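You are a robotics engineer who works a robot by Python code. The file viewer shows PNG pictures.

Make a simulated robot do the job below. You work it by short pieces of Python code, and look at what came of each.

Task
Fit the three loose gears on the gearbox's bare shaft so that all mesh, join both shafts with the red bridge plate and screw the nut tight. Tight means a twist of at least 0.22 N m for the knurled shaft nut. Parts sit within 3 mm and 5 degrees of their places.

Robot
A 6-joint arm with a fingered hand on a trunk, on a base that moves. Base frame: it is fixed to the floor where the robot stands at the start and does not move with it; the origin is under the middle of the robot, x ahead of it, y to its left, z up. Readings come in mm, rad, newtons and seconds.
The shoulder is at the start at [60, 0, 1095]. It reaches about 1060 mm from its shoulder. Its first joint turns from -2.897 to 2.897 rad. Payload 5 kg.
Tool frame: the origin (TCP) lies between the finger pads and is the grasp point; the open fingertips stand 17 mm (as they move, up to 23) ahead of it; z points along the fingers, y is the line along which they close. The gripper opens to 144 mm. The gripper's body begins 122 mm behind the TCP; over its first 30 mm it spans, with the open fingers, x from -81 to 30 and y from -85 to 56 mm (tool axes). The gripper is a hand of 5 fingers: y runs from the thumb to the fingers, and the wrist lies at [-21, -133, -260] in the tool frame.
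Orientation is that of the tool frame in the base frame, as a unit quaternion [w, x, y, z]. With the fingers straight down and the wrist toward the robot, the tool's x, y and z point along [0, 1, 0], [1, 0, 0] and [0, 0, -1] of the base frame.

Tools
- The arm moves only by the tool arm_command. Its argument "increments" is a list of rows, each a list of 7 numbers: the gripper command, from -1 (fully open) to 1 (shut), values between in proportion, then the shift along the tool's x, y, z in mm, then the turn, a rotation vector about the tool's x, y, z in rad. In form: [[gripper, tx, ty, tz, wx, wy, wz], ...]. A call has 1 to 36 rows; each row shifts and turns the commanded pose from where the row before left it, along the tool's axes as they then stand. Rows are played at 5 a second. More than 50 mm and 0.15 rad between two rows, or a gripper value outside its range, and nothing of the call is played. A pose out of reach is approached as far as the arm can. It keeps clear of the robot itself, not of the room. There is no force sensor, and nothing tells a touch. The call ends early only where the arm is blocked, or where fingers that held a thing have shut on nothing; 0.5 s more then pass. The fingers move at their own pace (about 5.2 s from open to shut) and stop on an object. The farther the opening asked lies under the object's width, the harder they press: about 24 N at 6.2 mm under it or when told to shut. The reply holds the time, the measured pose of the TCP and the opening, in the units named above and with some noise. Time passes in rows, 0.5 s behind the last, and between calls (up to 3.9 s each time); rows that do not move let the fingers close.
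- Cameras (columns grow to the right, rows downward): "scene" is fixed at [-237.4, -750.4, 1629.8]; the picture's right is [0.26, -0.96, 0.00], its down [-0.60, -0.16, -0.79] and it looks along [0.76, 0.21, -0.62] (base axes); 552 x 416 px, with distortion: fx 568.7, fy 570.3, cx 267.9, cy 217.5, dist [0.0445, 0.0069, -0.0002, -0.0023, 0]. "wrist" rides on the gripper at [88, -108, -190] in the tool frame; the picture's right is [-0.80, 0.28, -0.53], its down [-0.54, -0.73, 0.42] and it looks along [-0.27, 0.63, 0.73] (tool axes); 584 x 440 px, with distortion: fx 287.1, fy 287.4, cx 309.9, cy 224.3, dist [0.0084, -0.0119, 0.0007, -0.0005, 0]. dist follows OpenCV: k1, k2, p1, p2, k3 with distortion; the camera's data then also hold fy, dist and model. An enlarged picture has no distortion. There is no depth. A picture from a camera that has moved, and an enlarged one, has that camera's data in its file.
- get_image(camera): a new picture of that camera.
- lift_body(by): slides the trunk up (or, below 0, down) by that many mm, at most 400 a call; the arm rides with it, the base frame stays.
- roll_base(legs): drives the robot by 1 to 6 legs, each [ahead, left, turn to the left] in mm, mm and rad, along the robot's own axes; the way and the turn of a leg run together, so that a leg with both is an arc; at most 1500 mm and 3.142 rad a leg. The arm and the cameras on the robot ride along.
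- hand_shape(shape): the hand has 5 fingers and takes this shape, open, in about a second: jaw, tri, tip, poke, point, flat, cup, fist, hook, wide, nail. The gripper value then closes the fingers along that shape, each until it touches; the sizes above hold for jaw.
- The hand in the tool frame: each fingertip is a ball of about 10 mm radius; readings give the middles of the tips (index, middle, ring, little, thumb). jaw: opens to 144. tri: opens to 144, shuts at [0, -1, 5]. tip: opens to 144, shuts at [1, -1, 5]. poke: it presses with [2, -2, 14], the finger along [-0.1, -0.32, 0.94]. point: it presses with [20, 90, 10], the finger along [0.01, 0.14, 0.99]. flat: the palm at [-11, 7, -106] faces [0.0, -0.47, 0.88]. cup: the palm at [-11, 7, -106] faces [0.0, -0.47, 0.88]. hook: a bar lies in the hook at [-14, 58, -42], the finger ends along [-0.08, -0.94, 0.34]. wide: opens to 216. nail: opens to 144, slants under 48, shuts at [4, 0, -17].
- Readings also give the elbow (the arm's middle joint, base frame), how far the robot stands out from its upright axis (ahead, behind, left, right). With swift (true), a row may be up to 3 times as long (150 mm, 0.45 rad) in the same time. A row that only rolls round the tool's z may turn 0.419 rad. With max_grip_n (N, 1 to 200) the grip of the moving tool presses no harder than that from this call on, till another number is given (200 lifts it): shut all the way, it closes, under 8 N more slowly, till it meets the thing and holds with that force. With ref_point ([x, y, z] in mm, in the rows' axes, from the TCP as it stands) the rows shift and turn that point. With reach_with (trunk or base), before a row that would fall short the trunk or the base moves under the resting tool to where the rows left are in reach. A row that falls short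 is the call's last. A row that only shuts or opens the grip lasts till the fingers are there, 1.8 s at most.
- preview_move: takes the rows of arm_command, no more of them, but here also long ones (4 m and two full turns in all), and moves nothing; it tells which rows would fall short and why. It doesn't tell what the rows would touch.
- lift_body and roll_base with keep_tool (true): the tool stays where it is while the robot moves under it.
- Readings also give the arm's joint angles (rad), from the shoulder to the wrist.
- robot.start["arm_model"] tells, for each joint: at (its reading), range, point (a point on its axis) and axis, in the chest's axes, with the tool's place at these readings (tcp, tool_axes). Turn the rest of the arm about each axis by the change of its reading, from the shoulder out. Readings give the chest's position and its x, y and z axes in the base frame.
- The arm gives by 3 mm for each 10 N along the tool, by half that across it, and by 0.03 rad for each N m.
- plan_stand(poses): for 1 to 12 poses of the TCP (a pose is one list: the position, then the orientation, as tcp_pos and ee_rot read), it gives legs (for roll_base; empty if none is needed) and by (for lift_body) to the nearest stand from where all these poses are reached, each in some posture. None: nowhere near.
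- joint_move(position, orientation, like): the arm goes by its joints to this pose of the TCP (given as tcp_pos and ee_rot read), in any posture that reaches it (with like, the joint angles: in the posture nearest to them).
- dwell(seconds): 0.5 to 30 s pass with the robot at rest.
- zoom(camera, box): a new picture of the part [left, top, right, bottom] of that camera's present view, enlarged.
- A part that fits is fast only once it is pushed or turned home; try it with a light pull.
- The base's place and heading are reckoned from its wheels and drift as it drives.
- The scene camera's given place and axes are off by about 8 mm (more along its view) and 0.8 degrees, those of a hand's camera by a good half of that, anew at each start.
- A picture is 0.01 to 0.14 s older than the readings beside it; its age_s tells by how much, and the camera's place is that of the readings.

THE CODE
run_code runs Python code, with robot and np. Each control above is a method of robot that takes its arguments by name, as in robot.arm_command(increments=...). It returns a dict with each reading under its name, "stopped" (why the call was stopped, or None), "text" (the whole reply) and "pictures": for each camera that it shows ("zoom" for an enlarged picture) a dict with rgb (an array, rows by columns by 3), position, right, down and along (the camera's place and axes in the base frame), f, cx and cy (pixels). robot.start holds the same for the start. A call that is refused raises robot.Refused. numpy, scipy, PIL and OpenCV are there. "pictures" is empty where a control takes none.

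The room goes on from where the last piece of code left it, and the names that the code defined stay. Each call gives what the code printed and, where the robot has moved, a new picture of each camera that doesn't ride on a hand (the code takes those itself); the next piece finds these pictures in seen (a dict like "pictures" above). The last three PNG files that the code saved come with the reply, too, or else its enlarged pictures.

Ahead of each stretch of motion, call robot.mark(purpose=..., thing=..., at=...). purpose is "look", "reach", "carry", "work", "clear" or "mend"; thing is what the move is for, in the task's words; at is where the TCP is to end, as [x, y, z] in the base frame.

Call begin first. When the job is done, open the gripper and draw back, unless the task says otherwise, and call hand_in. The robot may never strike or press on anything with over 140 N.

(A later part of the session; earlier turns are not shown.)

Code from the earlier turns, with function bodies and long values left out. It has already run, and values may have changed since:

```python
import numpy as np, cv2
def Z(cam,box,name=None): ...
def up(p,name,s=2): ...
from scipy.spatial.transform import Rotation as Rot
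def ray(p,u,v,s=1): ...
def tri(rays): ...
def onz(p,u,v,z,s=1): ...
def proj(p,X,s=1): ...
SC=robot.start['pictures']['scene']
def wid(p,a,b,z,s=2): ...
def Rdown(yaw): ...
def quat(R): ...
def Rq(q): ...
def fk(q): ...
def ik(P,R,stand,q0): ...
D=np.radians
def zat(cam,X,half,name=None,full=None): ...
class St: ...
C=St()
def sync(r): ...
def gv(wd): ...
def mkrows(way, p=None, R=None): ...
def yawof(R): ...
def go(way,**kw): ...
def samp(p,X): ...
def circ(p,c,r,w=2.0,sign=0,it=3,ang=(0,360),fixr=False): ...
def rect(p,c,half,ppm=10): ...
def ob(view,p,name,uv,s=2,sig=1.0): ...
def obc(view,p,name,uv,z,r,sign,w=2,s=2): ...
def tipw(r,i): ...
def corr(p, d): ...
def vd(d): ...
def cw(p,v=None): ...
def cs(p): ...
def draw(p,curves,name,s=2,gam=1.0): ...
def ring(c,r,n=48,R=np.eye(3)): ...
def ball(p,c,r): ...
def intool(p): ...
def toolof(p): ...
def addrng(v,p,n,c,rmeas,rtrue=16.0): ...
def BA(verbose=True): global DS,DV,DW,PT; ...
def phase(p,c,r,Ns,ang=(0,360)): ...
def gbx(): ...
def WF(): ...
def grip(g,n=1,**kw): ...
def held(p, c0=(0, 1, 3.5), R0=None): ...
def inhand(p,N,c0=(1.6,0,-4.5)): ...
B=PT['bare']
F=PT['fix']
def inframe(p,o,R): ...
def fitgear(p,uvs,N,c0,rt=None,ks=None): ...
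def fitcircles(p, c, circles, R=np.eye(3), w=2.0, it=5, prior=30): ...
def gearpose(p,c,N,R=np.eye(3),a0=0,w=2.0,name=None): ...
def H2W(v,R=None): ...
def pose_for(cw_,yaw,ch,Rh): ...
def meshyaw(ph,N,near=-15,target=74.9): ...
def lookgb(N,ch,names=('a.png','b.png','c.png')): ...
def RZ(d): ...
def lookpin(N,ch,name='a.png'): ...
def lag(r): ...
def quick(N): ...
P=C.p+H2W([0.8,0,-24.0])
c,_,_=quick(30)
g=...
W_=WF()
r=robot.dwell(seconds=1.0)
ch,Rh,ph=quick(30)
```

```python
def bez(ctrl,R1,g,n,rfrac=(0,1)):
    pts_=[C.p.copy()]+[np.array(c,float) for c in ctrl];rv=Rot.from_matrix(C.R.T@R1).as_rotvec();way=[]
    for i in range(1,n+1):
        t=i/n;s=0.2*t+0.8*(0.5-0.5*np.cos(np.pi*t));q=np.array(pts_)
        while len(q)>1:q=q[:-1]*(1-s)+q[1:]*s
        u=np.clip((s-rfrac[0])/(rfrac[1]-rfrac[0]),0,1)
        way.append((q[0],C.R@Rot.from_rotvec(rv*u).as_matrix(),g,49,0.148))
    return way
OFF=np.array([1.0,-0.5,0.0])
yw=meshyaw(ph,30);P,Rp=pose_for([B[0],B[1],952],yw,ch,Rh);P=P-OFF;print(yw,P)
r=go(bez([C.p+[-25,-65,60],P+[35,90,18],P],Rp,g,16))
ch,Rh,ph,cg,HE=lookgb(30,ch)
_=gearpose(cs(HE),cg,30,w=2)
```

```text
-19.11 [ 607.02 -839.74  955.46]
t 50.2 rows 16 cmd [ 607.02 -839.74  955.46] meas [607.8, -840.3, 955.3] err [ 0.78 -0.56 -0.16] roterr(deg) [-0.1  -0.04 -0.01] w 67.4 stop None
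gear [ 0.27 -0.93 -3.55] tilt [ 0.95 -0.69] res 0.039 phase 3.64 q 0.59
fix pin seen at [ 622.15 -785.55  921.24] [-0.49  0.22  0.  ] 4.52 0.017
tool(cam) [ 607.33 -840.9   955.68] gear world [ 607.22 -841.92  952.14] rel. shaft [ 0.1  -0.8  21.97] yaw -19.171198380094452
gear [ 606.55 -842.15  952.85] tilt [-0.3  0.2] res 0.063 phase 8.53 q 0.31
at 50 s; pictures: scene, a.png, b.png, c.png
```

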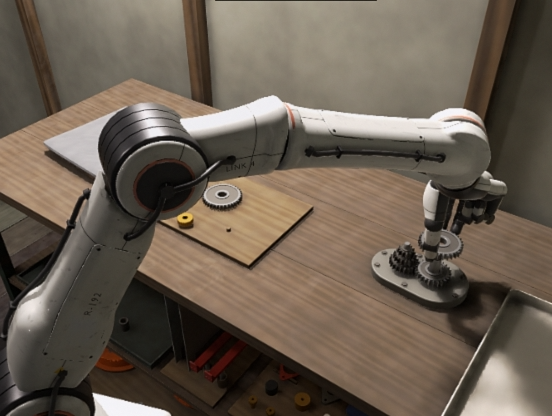

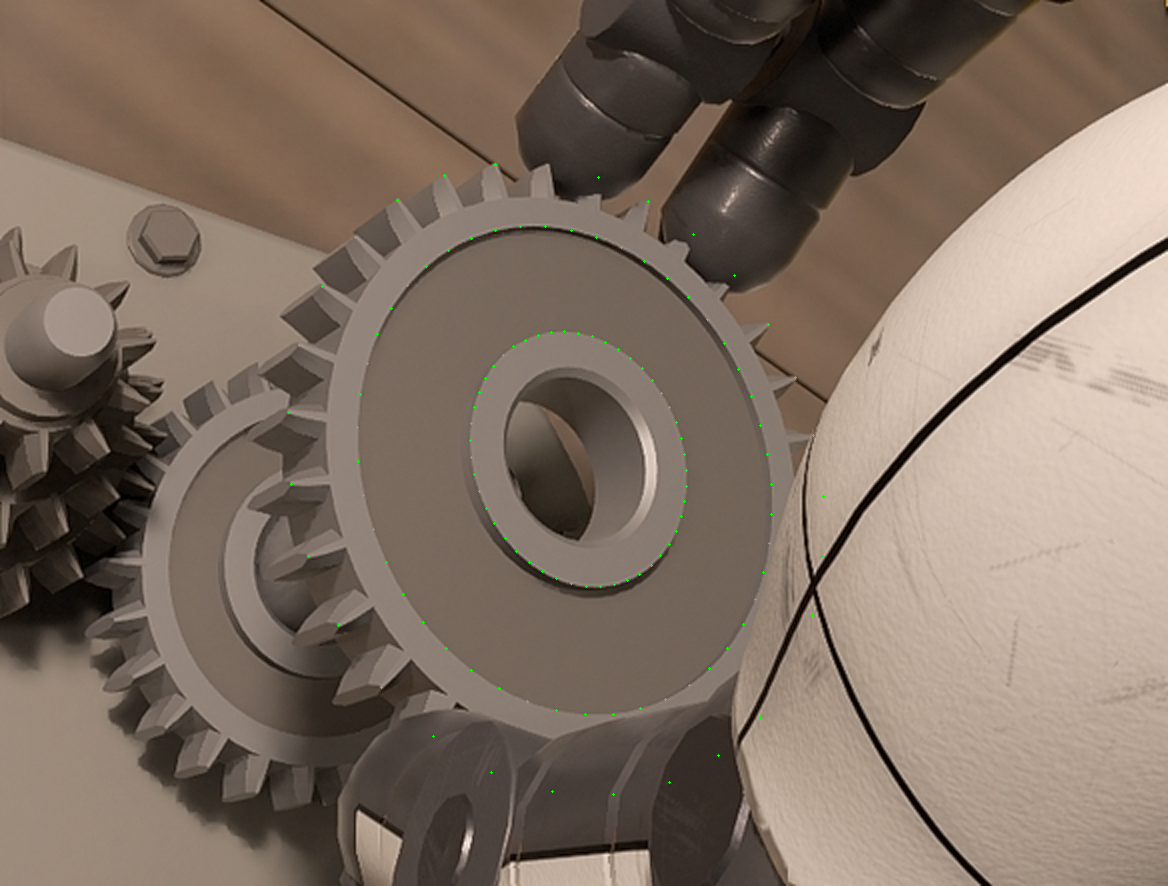

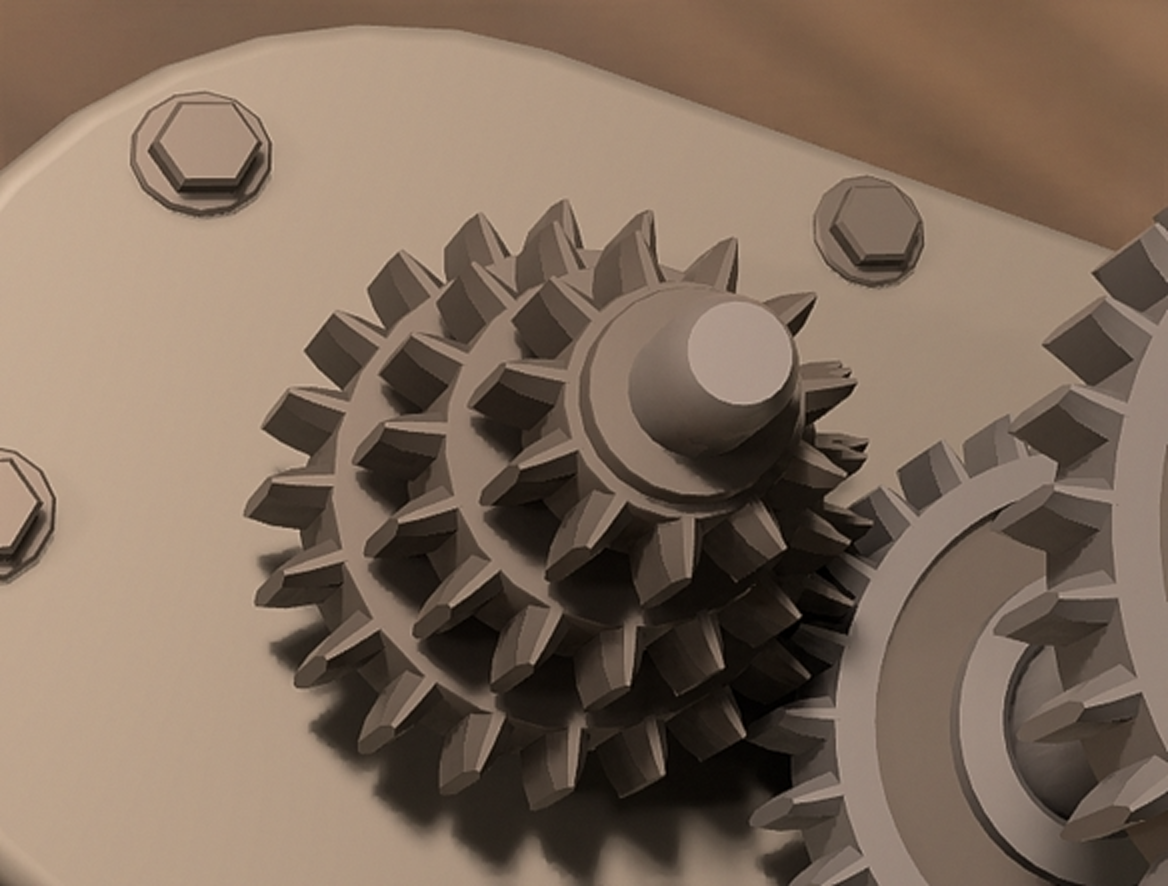

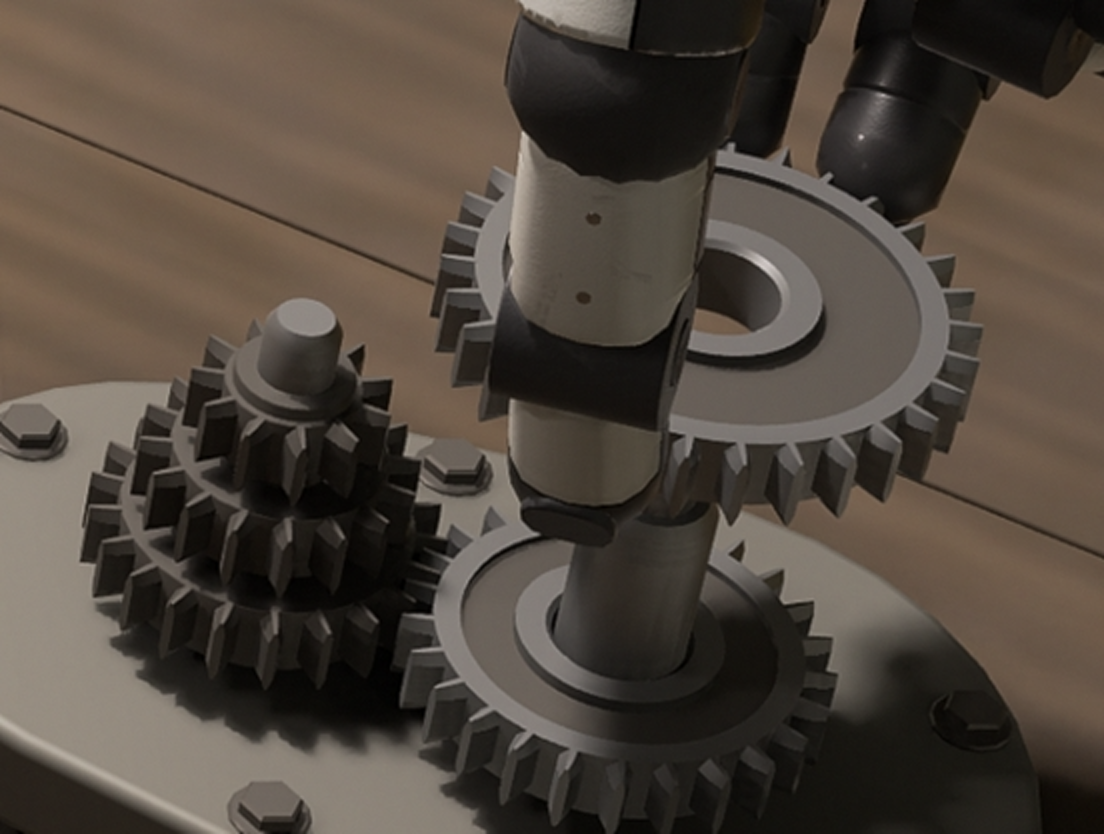

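```python
def lag(r): return r['tcp_pos'][2]-C.p[2]
def seat(N,cg,ztop,dxy):
    global ch,Rh,ph
    P=C.p+[dxy[0],dxy[1],0];Rp=C.R.copy()
    r=go([(P-[0,0,5],Rp,g,8),(P-[0,0,cg[2]-927.5],Rp,g,10)])
    ch,Rh,ph,cg,b=lookpin(N,ch);d=(b-cg)[:2]
    if np.linalg.norm(d)>2.5: print('off');return False
    P=C.p+[d[0]*0.8,d[1]*0.8,0];z0=cg[2]
    r=go([(P-[0,0,2],Rp,g,4),(P-[0,0,10],Rp,g,4)]);c,_,_=quick(N)
    if lag(r)>2.5 or abs(c[2]-ch[2])>1.5: print('hung');return False
    r=go([(P-[0,0,z0-ztop+0.5],Rp,g,4.5)])
    ch,Rh,ph,cg,b=lookpin(N,ch);_=zat('wrist',[616,-812,ztop],55,'c.png');return True
seat(30,cg,895.2,(0,0.7))
```

```text
t 51.2 rows 3 cmd [ 607.02 -839.04  930.81] meas [606.8, -838.8, 931.3] err [-0.22  0.24  0.49] roterr(deg) [ 0.06 -0.07 -0.11] w 67.4 stop None
gear [ 0.27 -0.96 -3.57] tilt [ 0.92 -0.68] res 0.038 phase 3.66 q 0.6
pins seen [-1.6   1.13  0.  ] 4.49 0.02 [-1.14  1.35  0.  ] 4.96 0.03 dist 57.22624215665969
gear world [ 606.23 -839.97  926.34] rel. shaft [-0.25  0.01 -3.83] yaw -19.09950705914232 want -18.75999999999999
gear [ 606.36 -840.68  928.06] tilt [-0.08  0.31] res 0.063 phase 8.68 q 0.31
t 52.2 rows 3 cmd [ 607.22 -839.05  920.81] meas [607.9, -840.1, 921.2] err [ 0.68 -1.05  0.39] roterr(deg) [-0.01  0.02 -0.11] w 67.3 stop None
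gear [ 0.39 -0.97 -3.53] tilt [ 0.7  -0.69] res 0.047 phase 3.69 q 0.6
world [ 606.8  -841.34  917.89]
t 53.6 rows 5 cmd [ 607.22 -839.05  899.17] meas [607.0, -839.4, 899.3] err [-0.22 -0.35  0.13] roterr(deg) [-0.07  0.12 -0.11] w 67.3 stop None
gear [ 0.35 -1.02 -3.64] tilt [ 0.92 -0.69] res 0.049 phase 3.61 q 0.54
pins seen [0.05 0.43 0.  ] 4.5 0.02 [0.42 0.42 0.  ] 4.98 0.04 dist 57.47986217198418
gear world [ 608.36 -840.64  895.33] rel. shaft [  0.33   0.27 -34.85] yaw -19.145624581569137 want -18.709999999999994
gear [ 606.55 -840.83  896.88] tilt [-0.04  0.38] res 0.061 phase 8.0 q 0.33
at 54 s; pictures: scene, a.png, b.png, c.png
```

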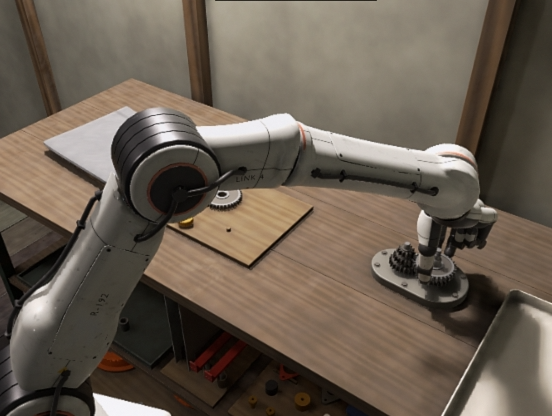

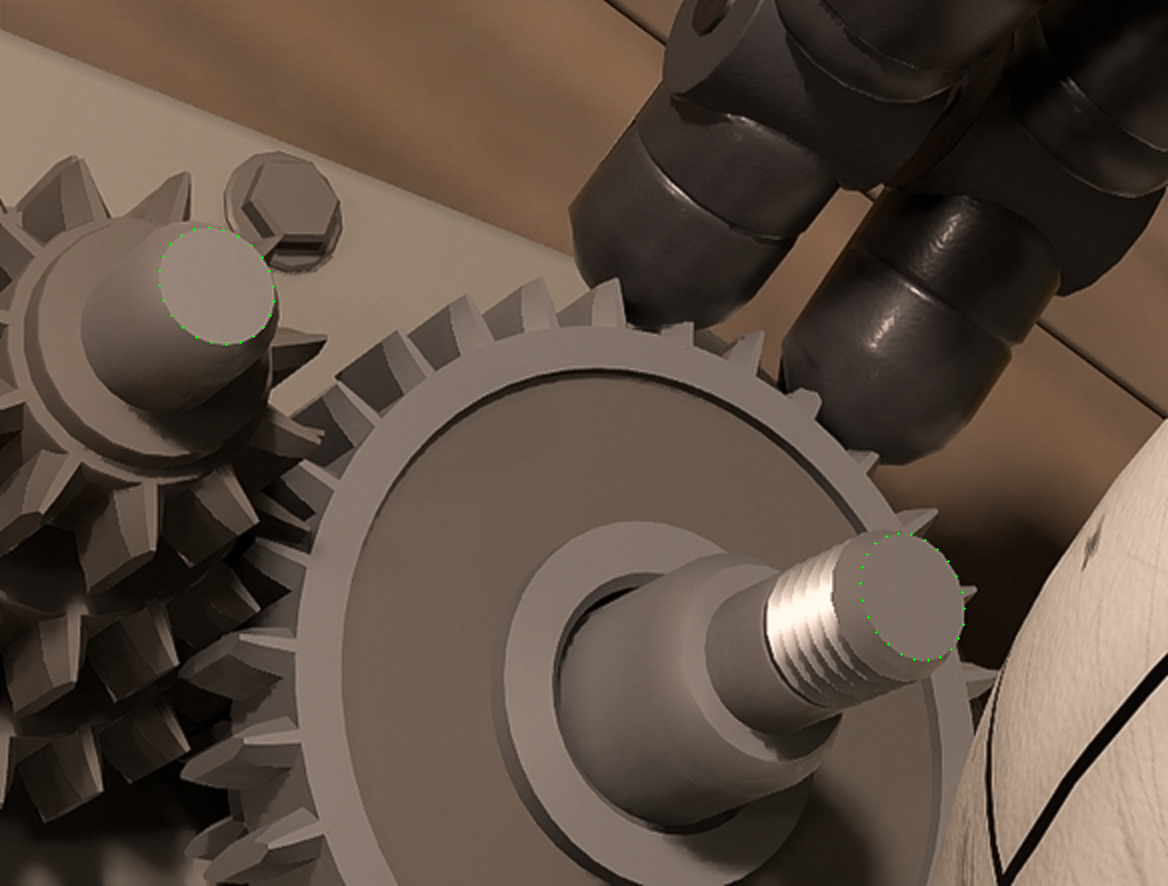

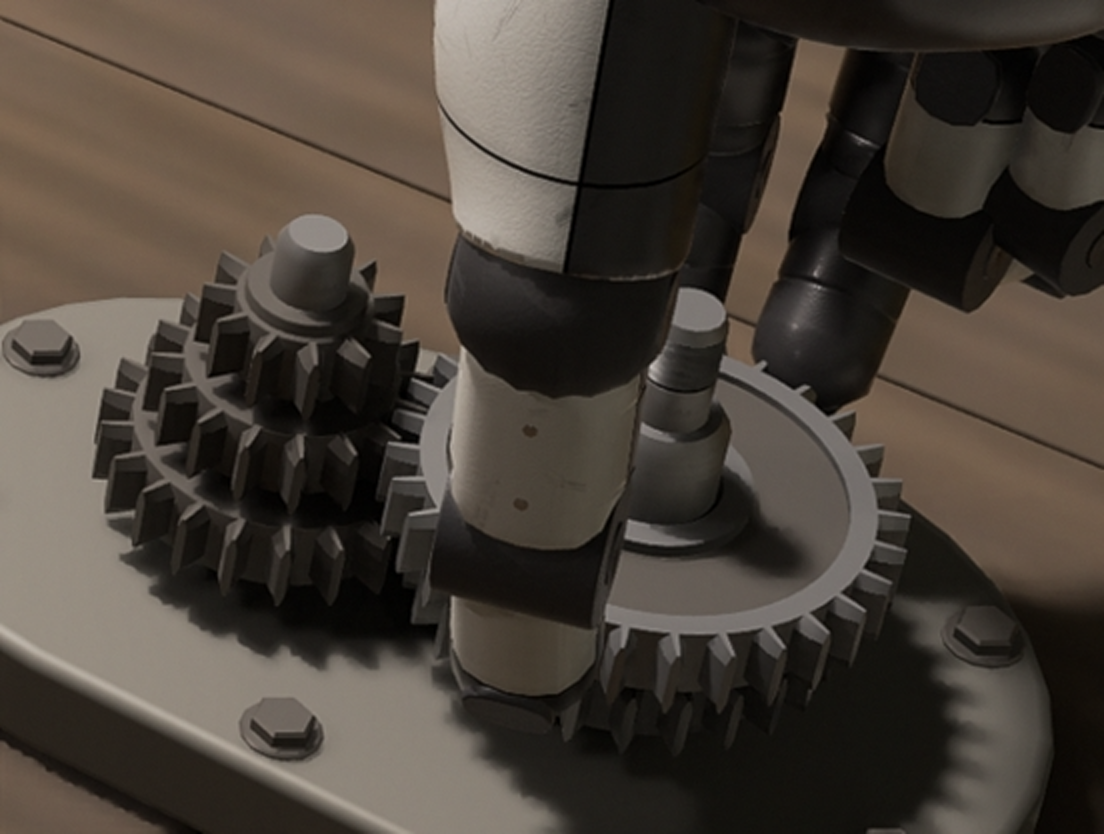

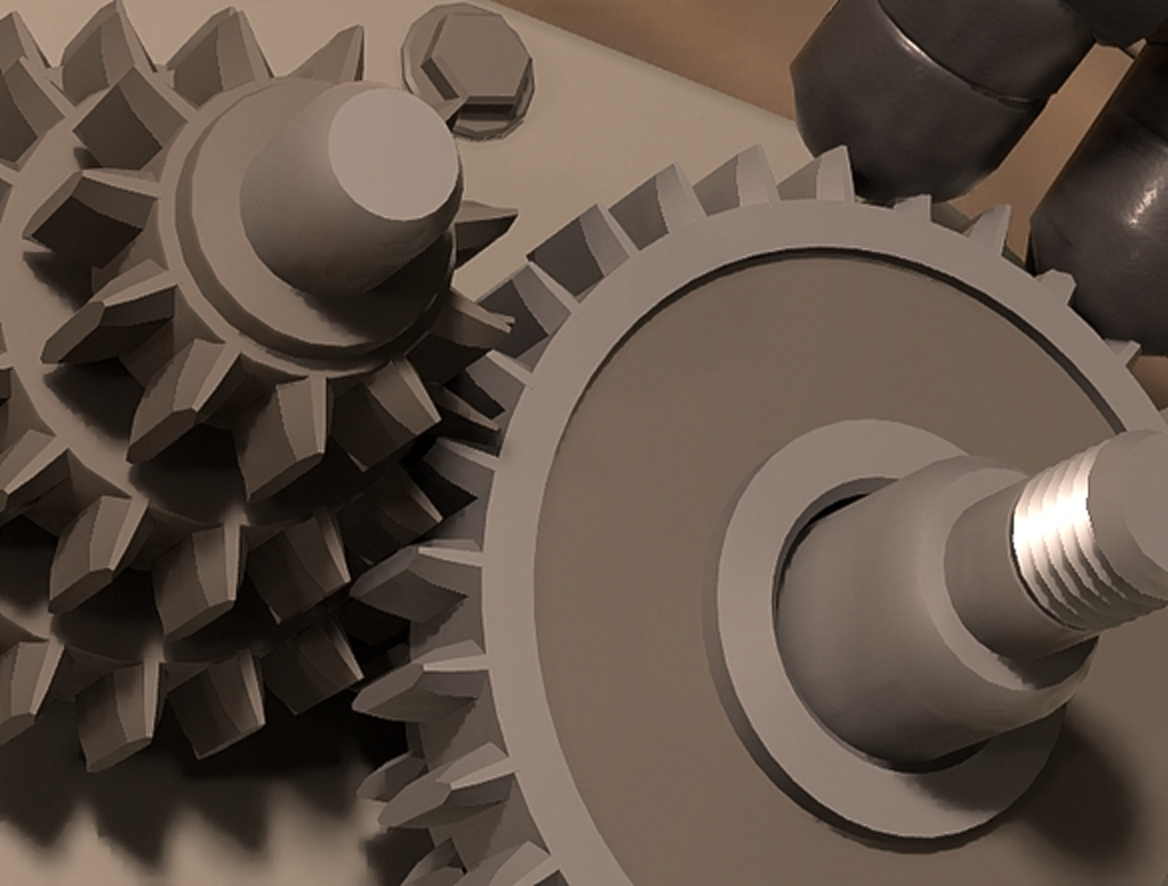

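```python
robot.mark(purpose='clear',thing='medium gear',at=(C.p+[0,0,58]).tolist())
r=grip(gv(90),1)
P0=C.p.copy()
r=go([(P0+[0,0,20],C.R,gv(96),25),(P0+[0,0,58],C.R,gv(102),50)])
def checkgb(N,z):
    HE=zat('scene',[612,-825,900],46,'b.png',cs(SC));gearpose(cs(HE),[607,-841,z],N,w=2)
    W_=WF();GE=zat('wrist',[612,-818,z],85,'c.png',W_);q=cw(GE);gearpose(q,[607,-841,z],N,w=2)
    f,rf,res=circ(q,F,4.5,1.5,-1,it=4);print(f-F)
    for N,z in ((21,880.8),(16,894.8),(11,908.8)): print(phase(q,[f[0]-.2,f[1]+.15,z],N*1.25,[N],(70,200)))
checkgb(30,895.3)
PL=np.array([755,-371,893])-OFF
robot.mark(purpose='reach',thing='large gear',at=[755,-371,868.5])
r=go(bez([C.p+[35,110,22],PL+[-22,-70,65],PL],Rdown(D(5)),gv(102),16))
W_=WF();SE=zat('wrist',PT['L'],90,None,W_);ch,Rh,ph=gearpose(held(SE),[1,0,-26],35,w=3,name='a.png');print(toolof(SE)[0],r['fingertips'])
PG=zat('wrist',(PT['h1']+PT['h2'])/2,75,None,W_);NG=zat('wrist',PT['nut'],49,None,W_)
```

```text
t 55.1 w 90.2 err [-0.32  0.05  0.43] tips [[12.2, 55.1, 5.8], [-12.6, 55.2, 6.2], [0.2, -57.1, 3.7]] None
t 56.0 rows 2 cmd [ 607.22 -839.05  957.17] meas [608.4, -840.1, 959.3] err [ 1.18 -1.05  2.13] roterr(deg) [-0.26 -0.01  0.05] w 102.2 stop None
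gear [ 607.28 -840.95  895.09] tilt [-0.09  0.07] res 0.062 phase 8.82 q 0.65
gear [ 607.26 -840.05  893.97] tilt [ 0.21 -0.  ] res 0.038 phase 8.74 q 0.63
[-1.07  0.97  0.  ]
[(21, np.float64(0.64), np.float64(13.85))]
[(16, np.float64(0.7), np.float64(7.27))]
[(11, np.float64(0.62), np.float64(25.65))]
t 61.1 rows 20 cmd [ 754.  -370.5  893. ] meas [756.3, -371.7, 893.7] err [ 2.3 -1.2  0.7] roterr(deg) [-0.26  0.39 -0.13] w 102.3 stop None
gear [  0.41  -0.49 -27.35] tilt [ 0.08 -0.49] res 0.051 phase 1.47 q 0.91
[ 756.23 -371.16  894.54] [[13.5, 60.0, 6.5], [-13.3, 60.5, 6.5], [-34.5, -9.6, -79.2], [-51.5, -12.0, -87.7], [-0.6, -62.4, 4.0]]
at 61 s; pictures: scene, b.png, c.png, a.png
```

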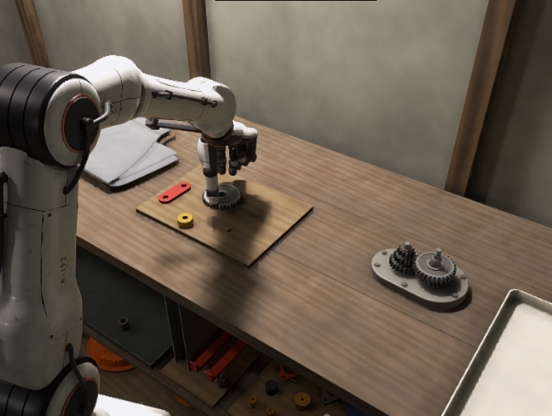

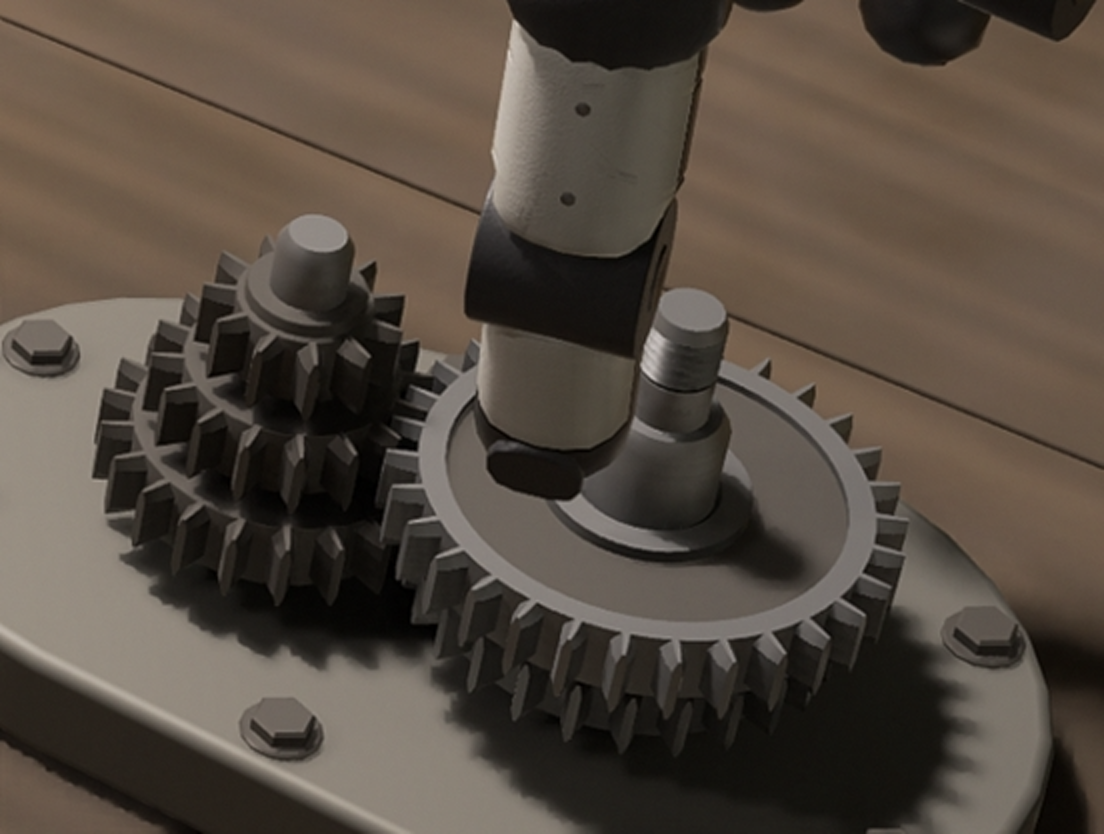

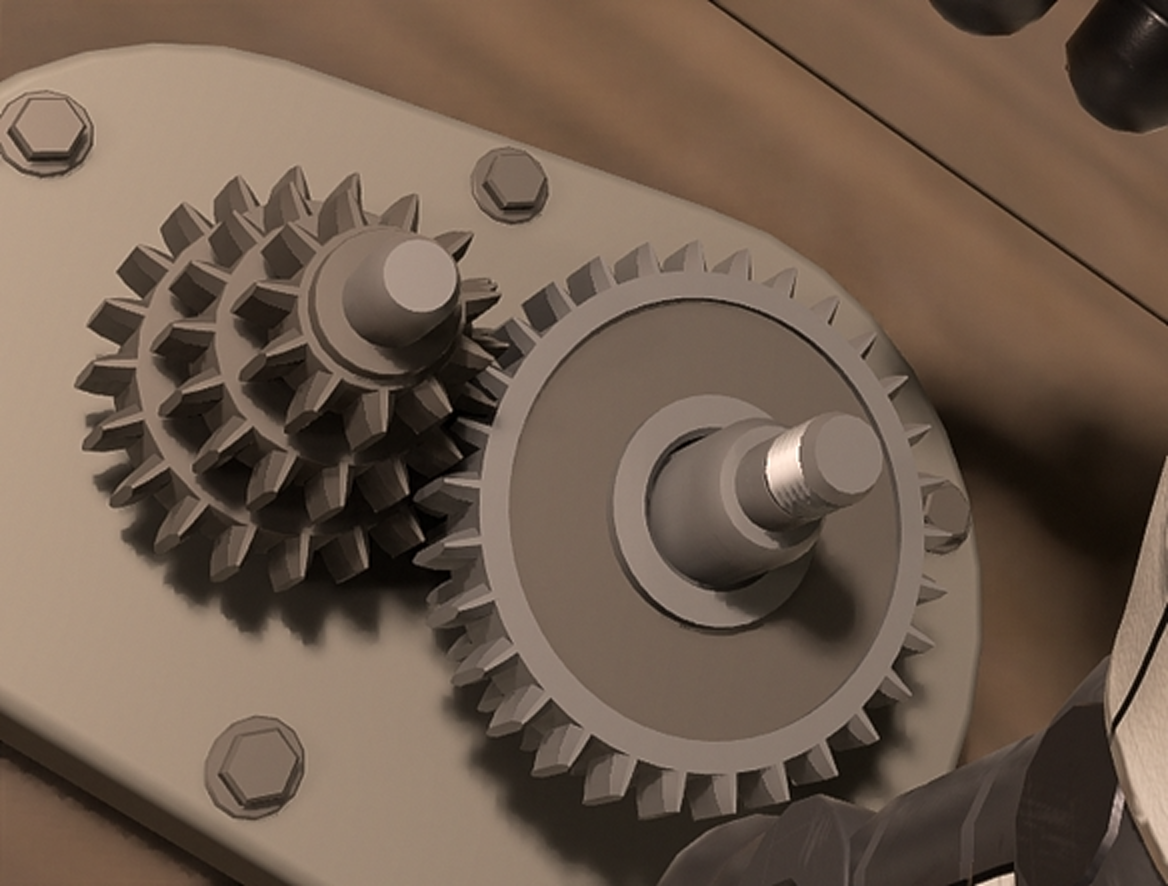

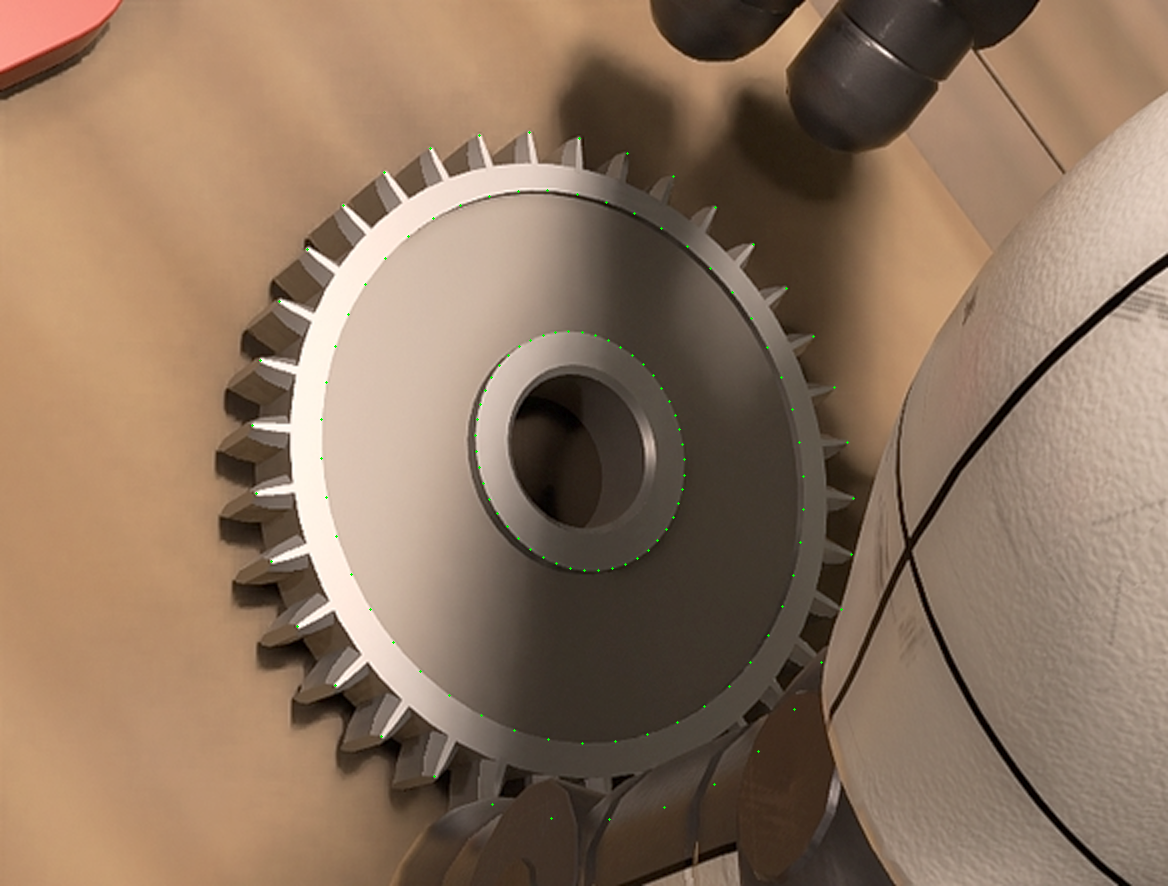

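```python
P=C.p+H2W([0.3,-0.4,-26.3]);Rp=Rot.from_rotvec(C.R[:,0]*D(-1.1)).as_matrix()@C.R
r=go([(P+[0,0,6],Rp,gv(98),10.5),(P,Rp,gv(98),3)])
ch=np.array([0.5,0,-2.5]);c,_,_=quick(35);print(r['fingertips'])
if abs(c[2]+2.5)<2 and np.linalg.norm(c[:2]-[.5,0])<3:
    g=gv(70);r=grip(g,2);ch,Rh,ph=quick(35)
    if r['width']>77 and ch[2]>-3.3:
        robot.mark(purpose='carry',thing='large gear',at=[607,-841,912])
        r=go([(C.p+[0,0,6],C.R,g,6),(C.p+[-2,-5,26],C.R,g,11)]);print(r['fingertips']);ch,Rh,ph=quick(35)
W_=WF();SE=zat('wrist',C.p,100,'a.png',W_);HE=zat('scene',C.p,46,'b.png',cs(SC))
```

```text
t 62.3 rows 4 cmd [ 754.33 -370.87  866.7 ] meas [754.9, -371.1, 869.9] err [ 0.57 -0.23  3.2 ] roterr(deg) [ 0.1   0.46 -0.38] w 98.2 stop None
gear [ 0.32  0.66 -2.69] tilt [-0.09  0.62] res 0.049 phase 1.58 q 0.88
world [ 754.74 -371.33  866.75]
[[12.3, 59.2, 6.2], [-12.1, 59.0, 5.6], [-34.5, -9.6, -79.2], [-51.5, -12.0, -87.7], [-0.2, -58.9, 4.3]]
t 63.8 w 81.1 err [-0.33  0.77  3.  ] tips [[13.0, 50.1, 6.0], [-12.9, 49.7, 5.9], [0.3, -54.2, 4.1]] None
gear [-0.71  0.93 -2.68] tilt [-0.05  0.57] res 0.059 phase 0.57 q 0.89
world [ 754.04 -371.54  866.76]
t 64.9 rows 3 cmd [ 752.33 -375.87  892.7 ] meas [751.9, -377.2, 892.8] err [-0.43 -1.33  0.1 ] roterr(deg) [ 0.27  0.14 -0.22] w 80.7 stop None
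[[13.0, 50.1, 6.0], [-12.9, 49.7, 5.9], [-35.0, -6.6, -92.8], [-52.3, -7.6, -100.5], [0.5, -54.4, 3.9]]
gear [-0.44  0.71 -3.7 ] tilt [-1.21  0.44] res 0.053 phase 10.18 q 0.91
world [ 752.88 -377.02  889.28]
at 65 s; pictures: scene, a.png, b.png
```

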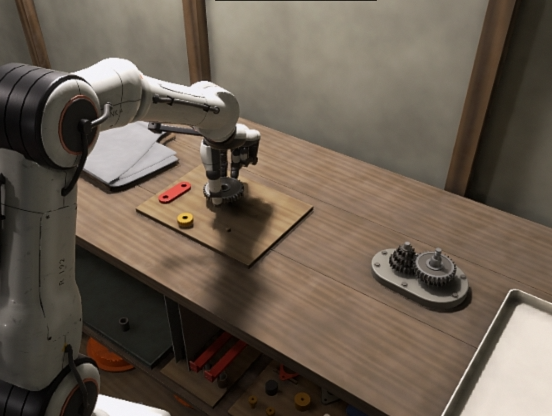

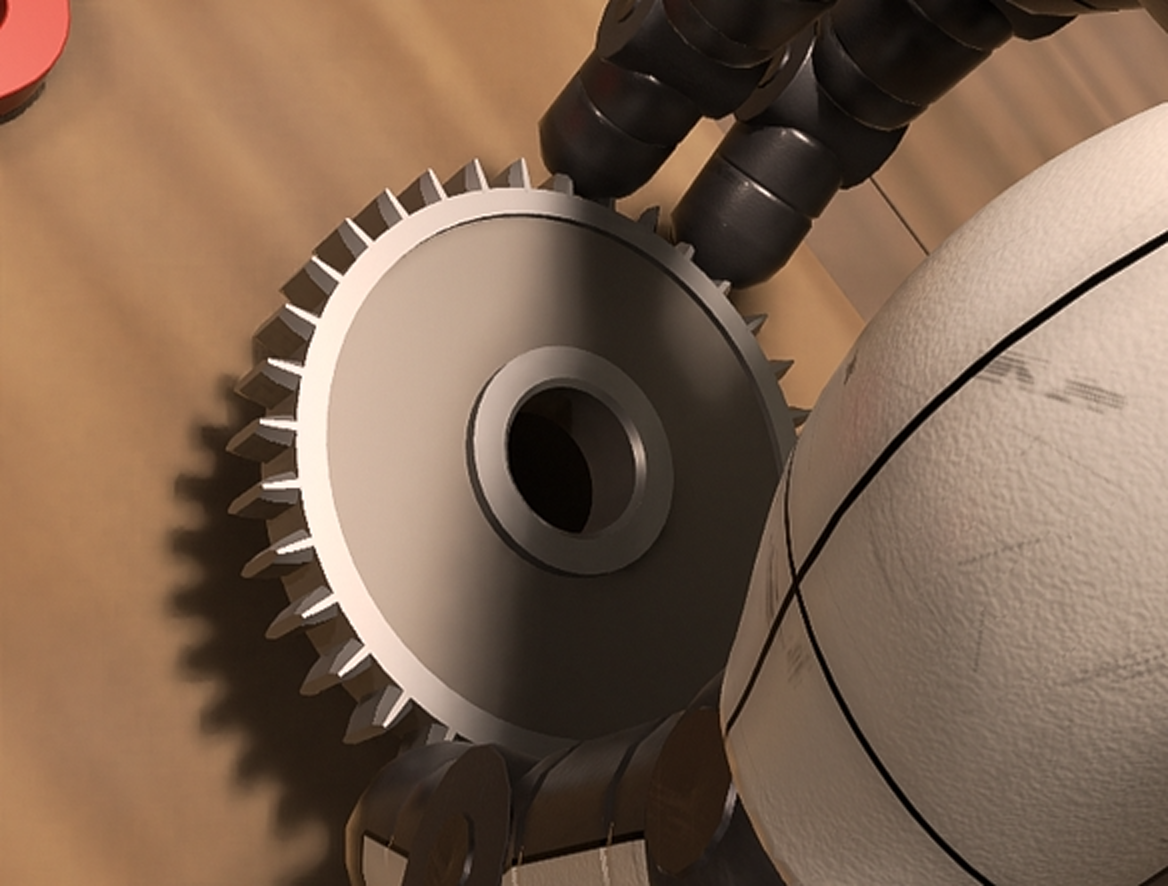

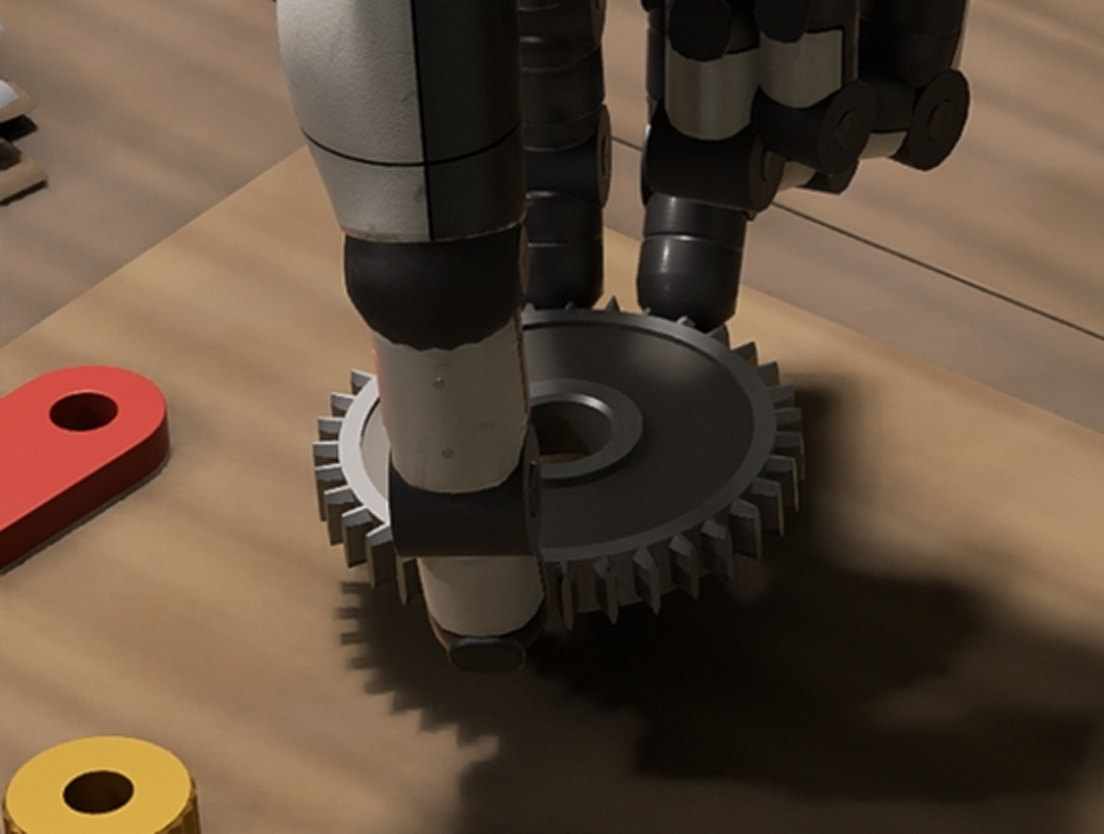

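```python
OFF=np.array([0.7,-0.8,0.0])
yw=meshyaw(ph,35);P,Rp=pose_for([B[0],B[1],952],yw,ch,Rh);P=P-OFF;print(yw,P)
r=go(bez([C.p+[-25,-90,45],P+[40,120,22],P],Rp,g,21))
ch,Rh,ph,cg,HE=lookgb(35,ch)
_=gearpose(cs(HE),cg,35,w=2)
```

```text
-12.422857142857147 [ 607.15 -841.4   955.68]
t 70.3 rows 21 cmd [ 607.15 -841.4   955.68] meas [608.0, -842.3, 956.9] err [ 0.85 -0.9   1.22] roterr(deg) [-0.33  0.12  0.08] w 81.1 stop None
gear [-0.53  0.77 -4.06] tilt [-1.56  0.56] res 0.051 phase 0.2 q 0.73
fix pin seen at [ 622.81 -784.61  921.24] [0.17 1.16 0.  ] 4.53 0.017
tool(cam) [ 607.67 -841.11  956.65] gear world [ 607.35 -840.19  952.6 ] rel. shaft [-0.45 -0.01 22.43] yaw -12.42054017549508
gear [ 606.65 -841.58  952.43] tilt [-0.56  0.54] res 0.063 phase 8.66 q 0.57
at 70 s; pictures: scene, a.png, b.png, c.png
```

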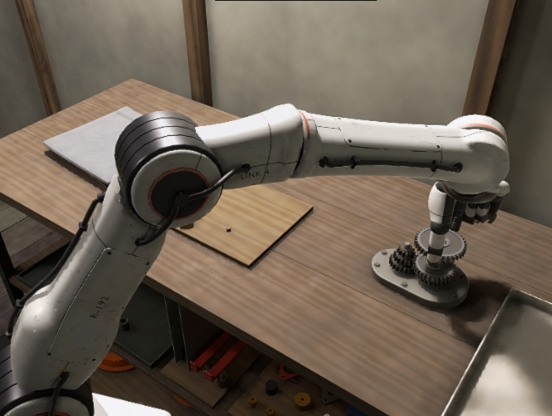

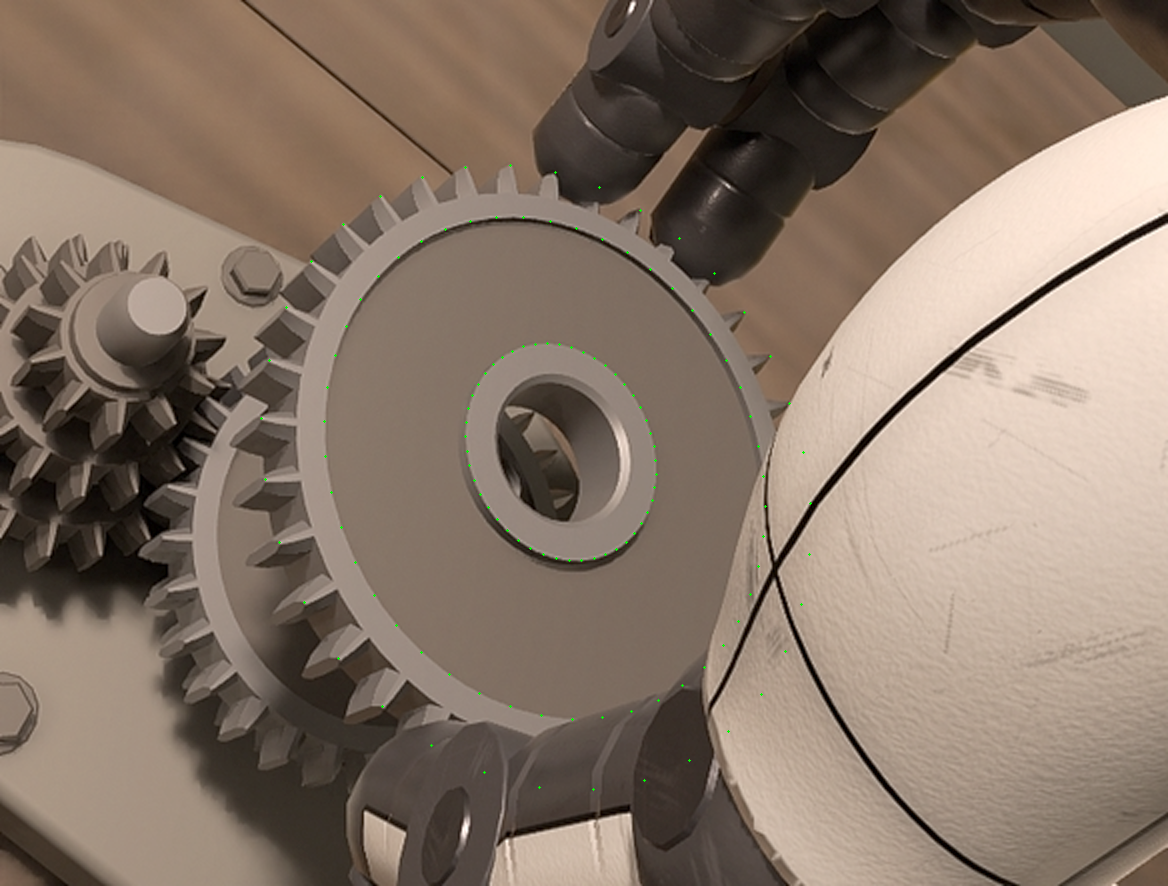

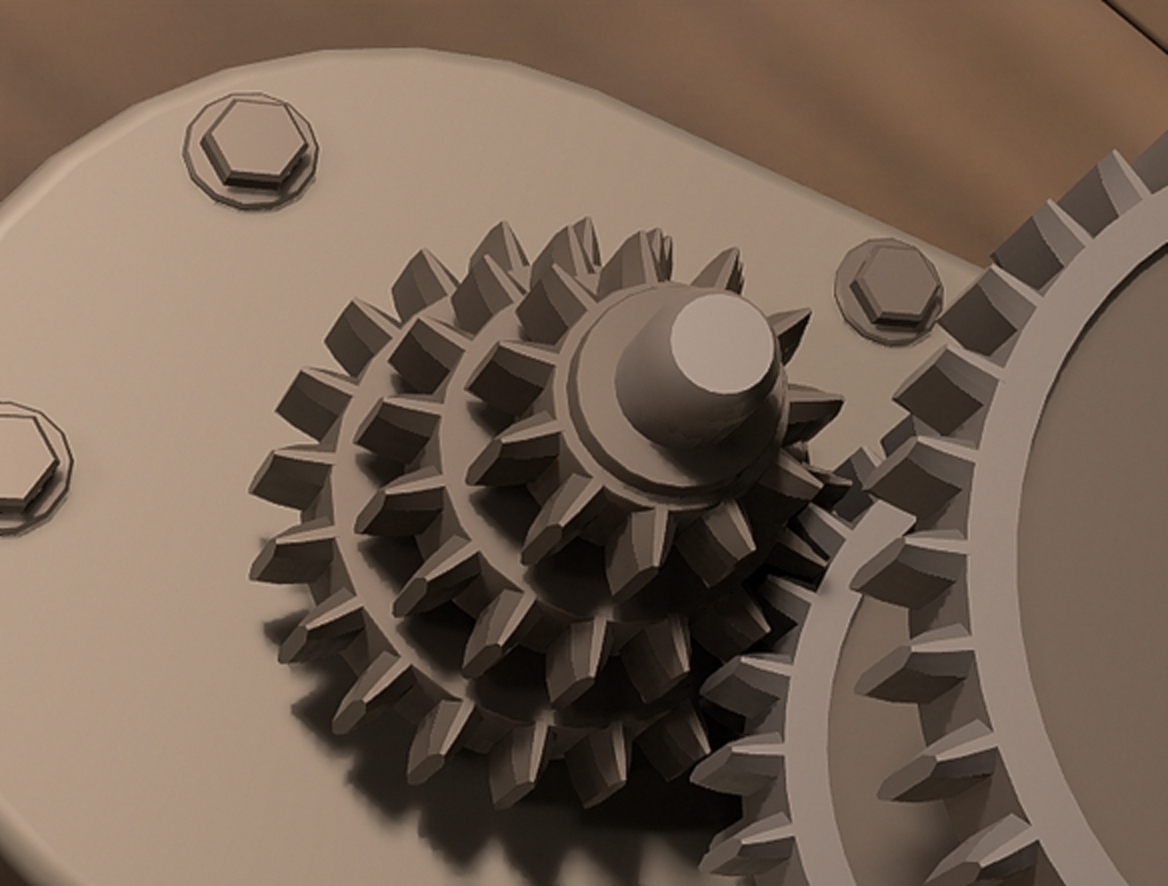

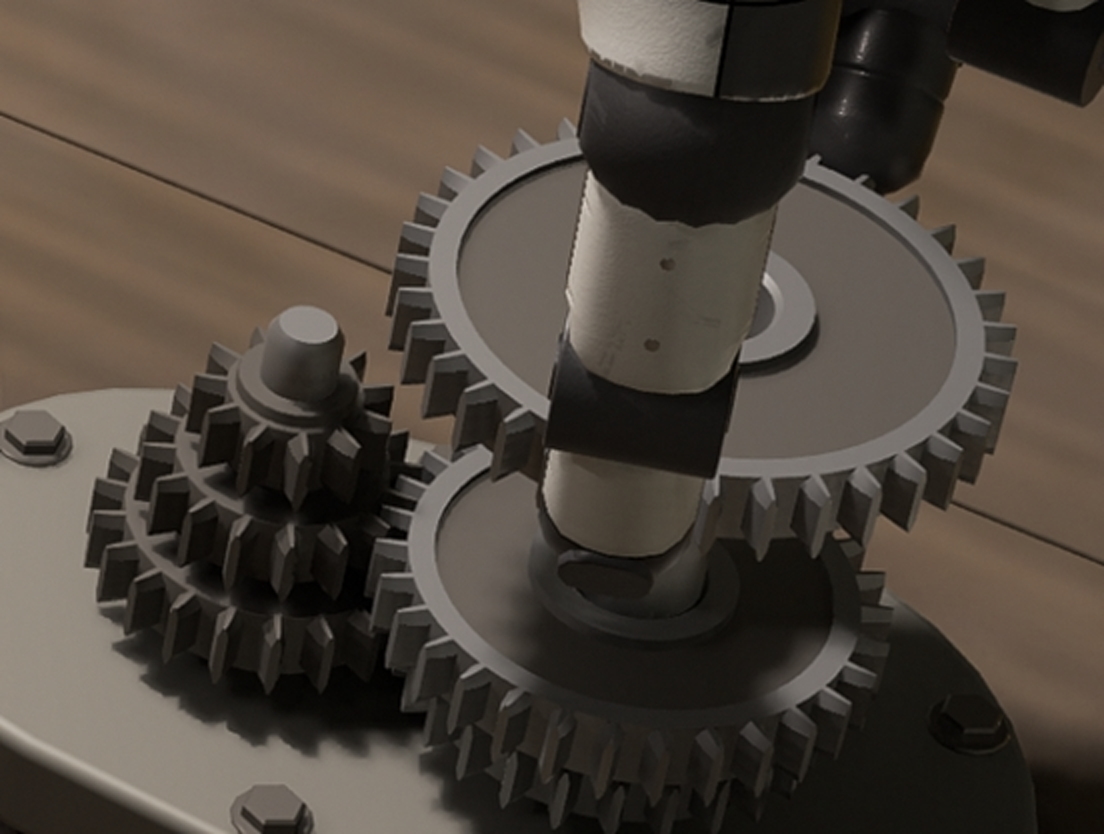

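```python
def seat(N,cg,ztop,dxy,Rp):
    global ch,Rh,ph
    P=C.p+[dxy[0],dxy[1],0]
    r=go([(P-[0,0,5],Rp,g,8),(P-[0,0,cg[2]-927.5],Rp,g,10.5)])
    ch,Rh,ph,cg,b=lookpin(N,ch);d=(b-cg)[:2]
    if np.linalg.norm(d)>2.5: print('off');return False
    P=C.p+[d[0]*0.8,d[1]*0.8,0];z0=927.5
    r=go([(P-[0,0,2],Rp,g,4),(P-[0,0,9.5],Rp,g,4)]);c,_,_=quick(N)
    if lag(r)>3 or abs(c[2]-ch[2])>1.5: print('hung');return False
    r=go([(P-[0,0,z0-ztop+0.5],Rp,g,4.8)])
    ch,Rh,ph,cg,b=lookpin(N,ch);_=zat('wrist',[616,-812,ztop],55,'c.png');return True
seat(35,cg,909.1,(0.4,0.1),Rot.from_rotvec(D([0.4,-0.3,-0.15])).as_matrix()@C.R)
```

```text
t 71.3 rows 3 cmd [ 607.55 -841.3   930.59] meas [607.6, -841.0, 929.9] err [ 0.05  0.3  -0.69] roterr(deg) [-0.09  0.36 -0.18] w 81.1 stop None
gear [-0.56  0.77 -4.02] tilt [-1.59  0.59] res 0.049 phase 0.26 q 0.71
pins seen [-0.02  0.9   0.  ] 4.49 0.02 [0.25 1.12 0.  ] 4.96 0.03 dist 57.27779530180695
gear world [ 608.27 -839.11  925.11] rel. shaft [ 0.4   1.1  -5.06] yaw -12.962931486205157 want -12.78857142857143
gear [ 607.1  -839.9   926.56] tilt [0.04 0.32] res 0.062 phase 8.14 q 0.59
t 72.1 rows 3 cmd [ 607.23 -842.18  921.09] meas [607.2, -842.1, 920.9] err [-0.03  0.08 -0.19] roterr(deg) [-0.01  0.27 -0.18] w 81.1 stop None
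gear [-0.57  0.78 -4.05] tilt [-1.53  0.57] res 0.05 phase 0.25 q 0.72
world [ 608.1  -841.89  916.55]
t 72.9 rows 2 cmd [ 607.23 -842.18  911.69] meas [607.0, -842.7, 913.2] err [-0.23 -0.52  1.51] roterr(deg) [-0.09  0.36 -0.18] w 81.1 stop None
gear [-0.51  0.85 -4.07] tilt [-1.46  0.56] res 0.051 phase 0.19 q 0.68
pins seen [-1.12  0.04  0.  ] 4.52 0.02 [-0.86 -0.21  0.  ] 4.99 0.02 dist 57.7361295900101
gear world [ 606.26 -841.41  909.04] rel. shaft [ -0.5    0.13 -21.13] yaw -12.882330617733507 want -12.718571428571423
gear [ 607.05 -841.69  908.85] tilt [0.14 0.28] res 0.06 phase 8.03 q 0.56
at 73 s; pictures: scene, a.png, b.png, c.png
```

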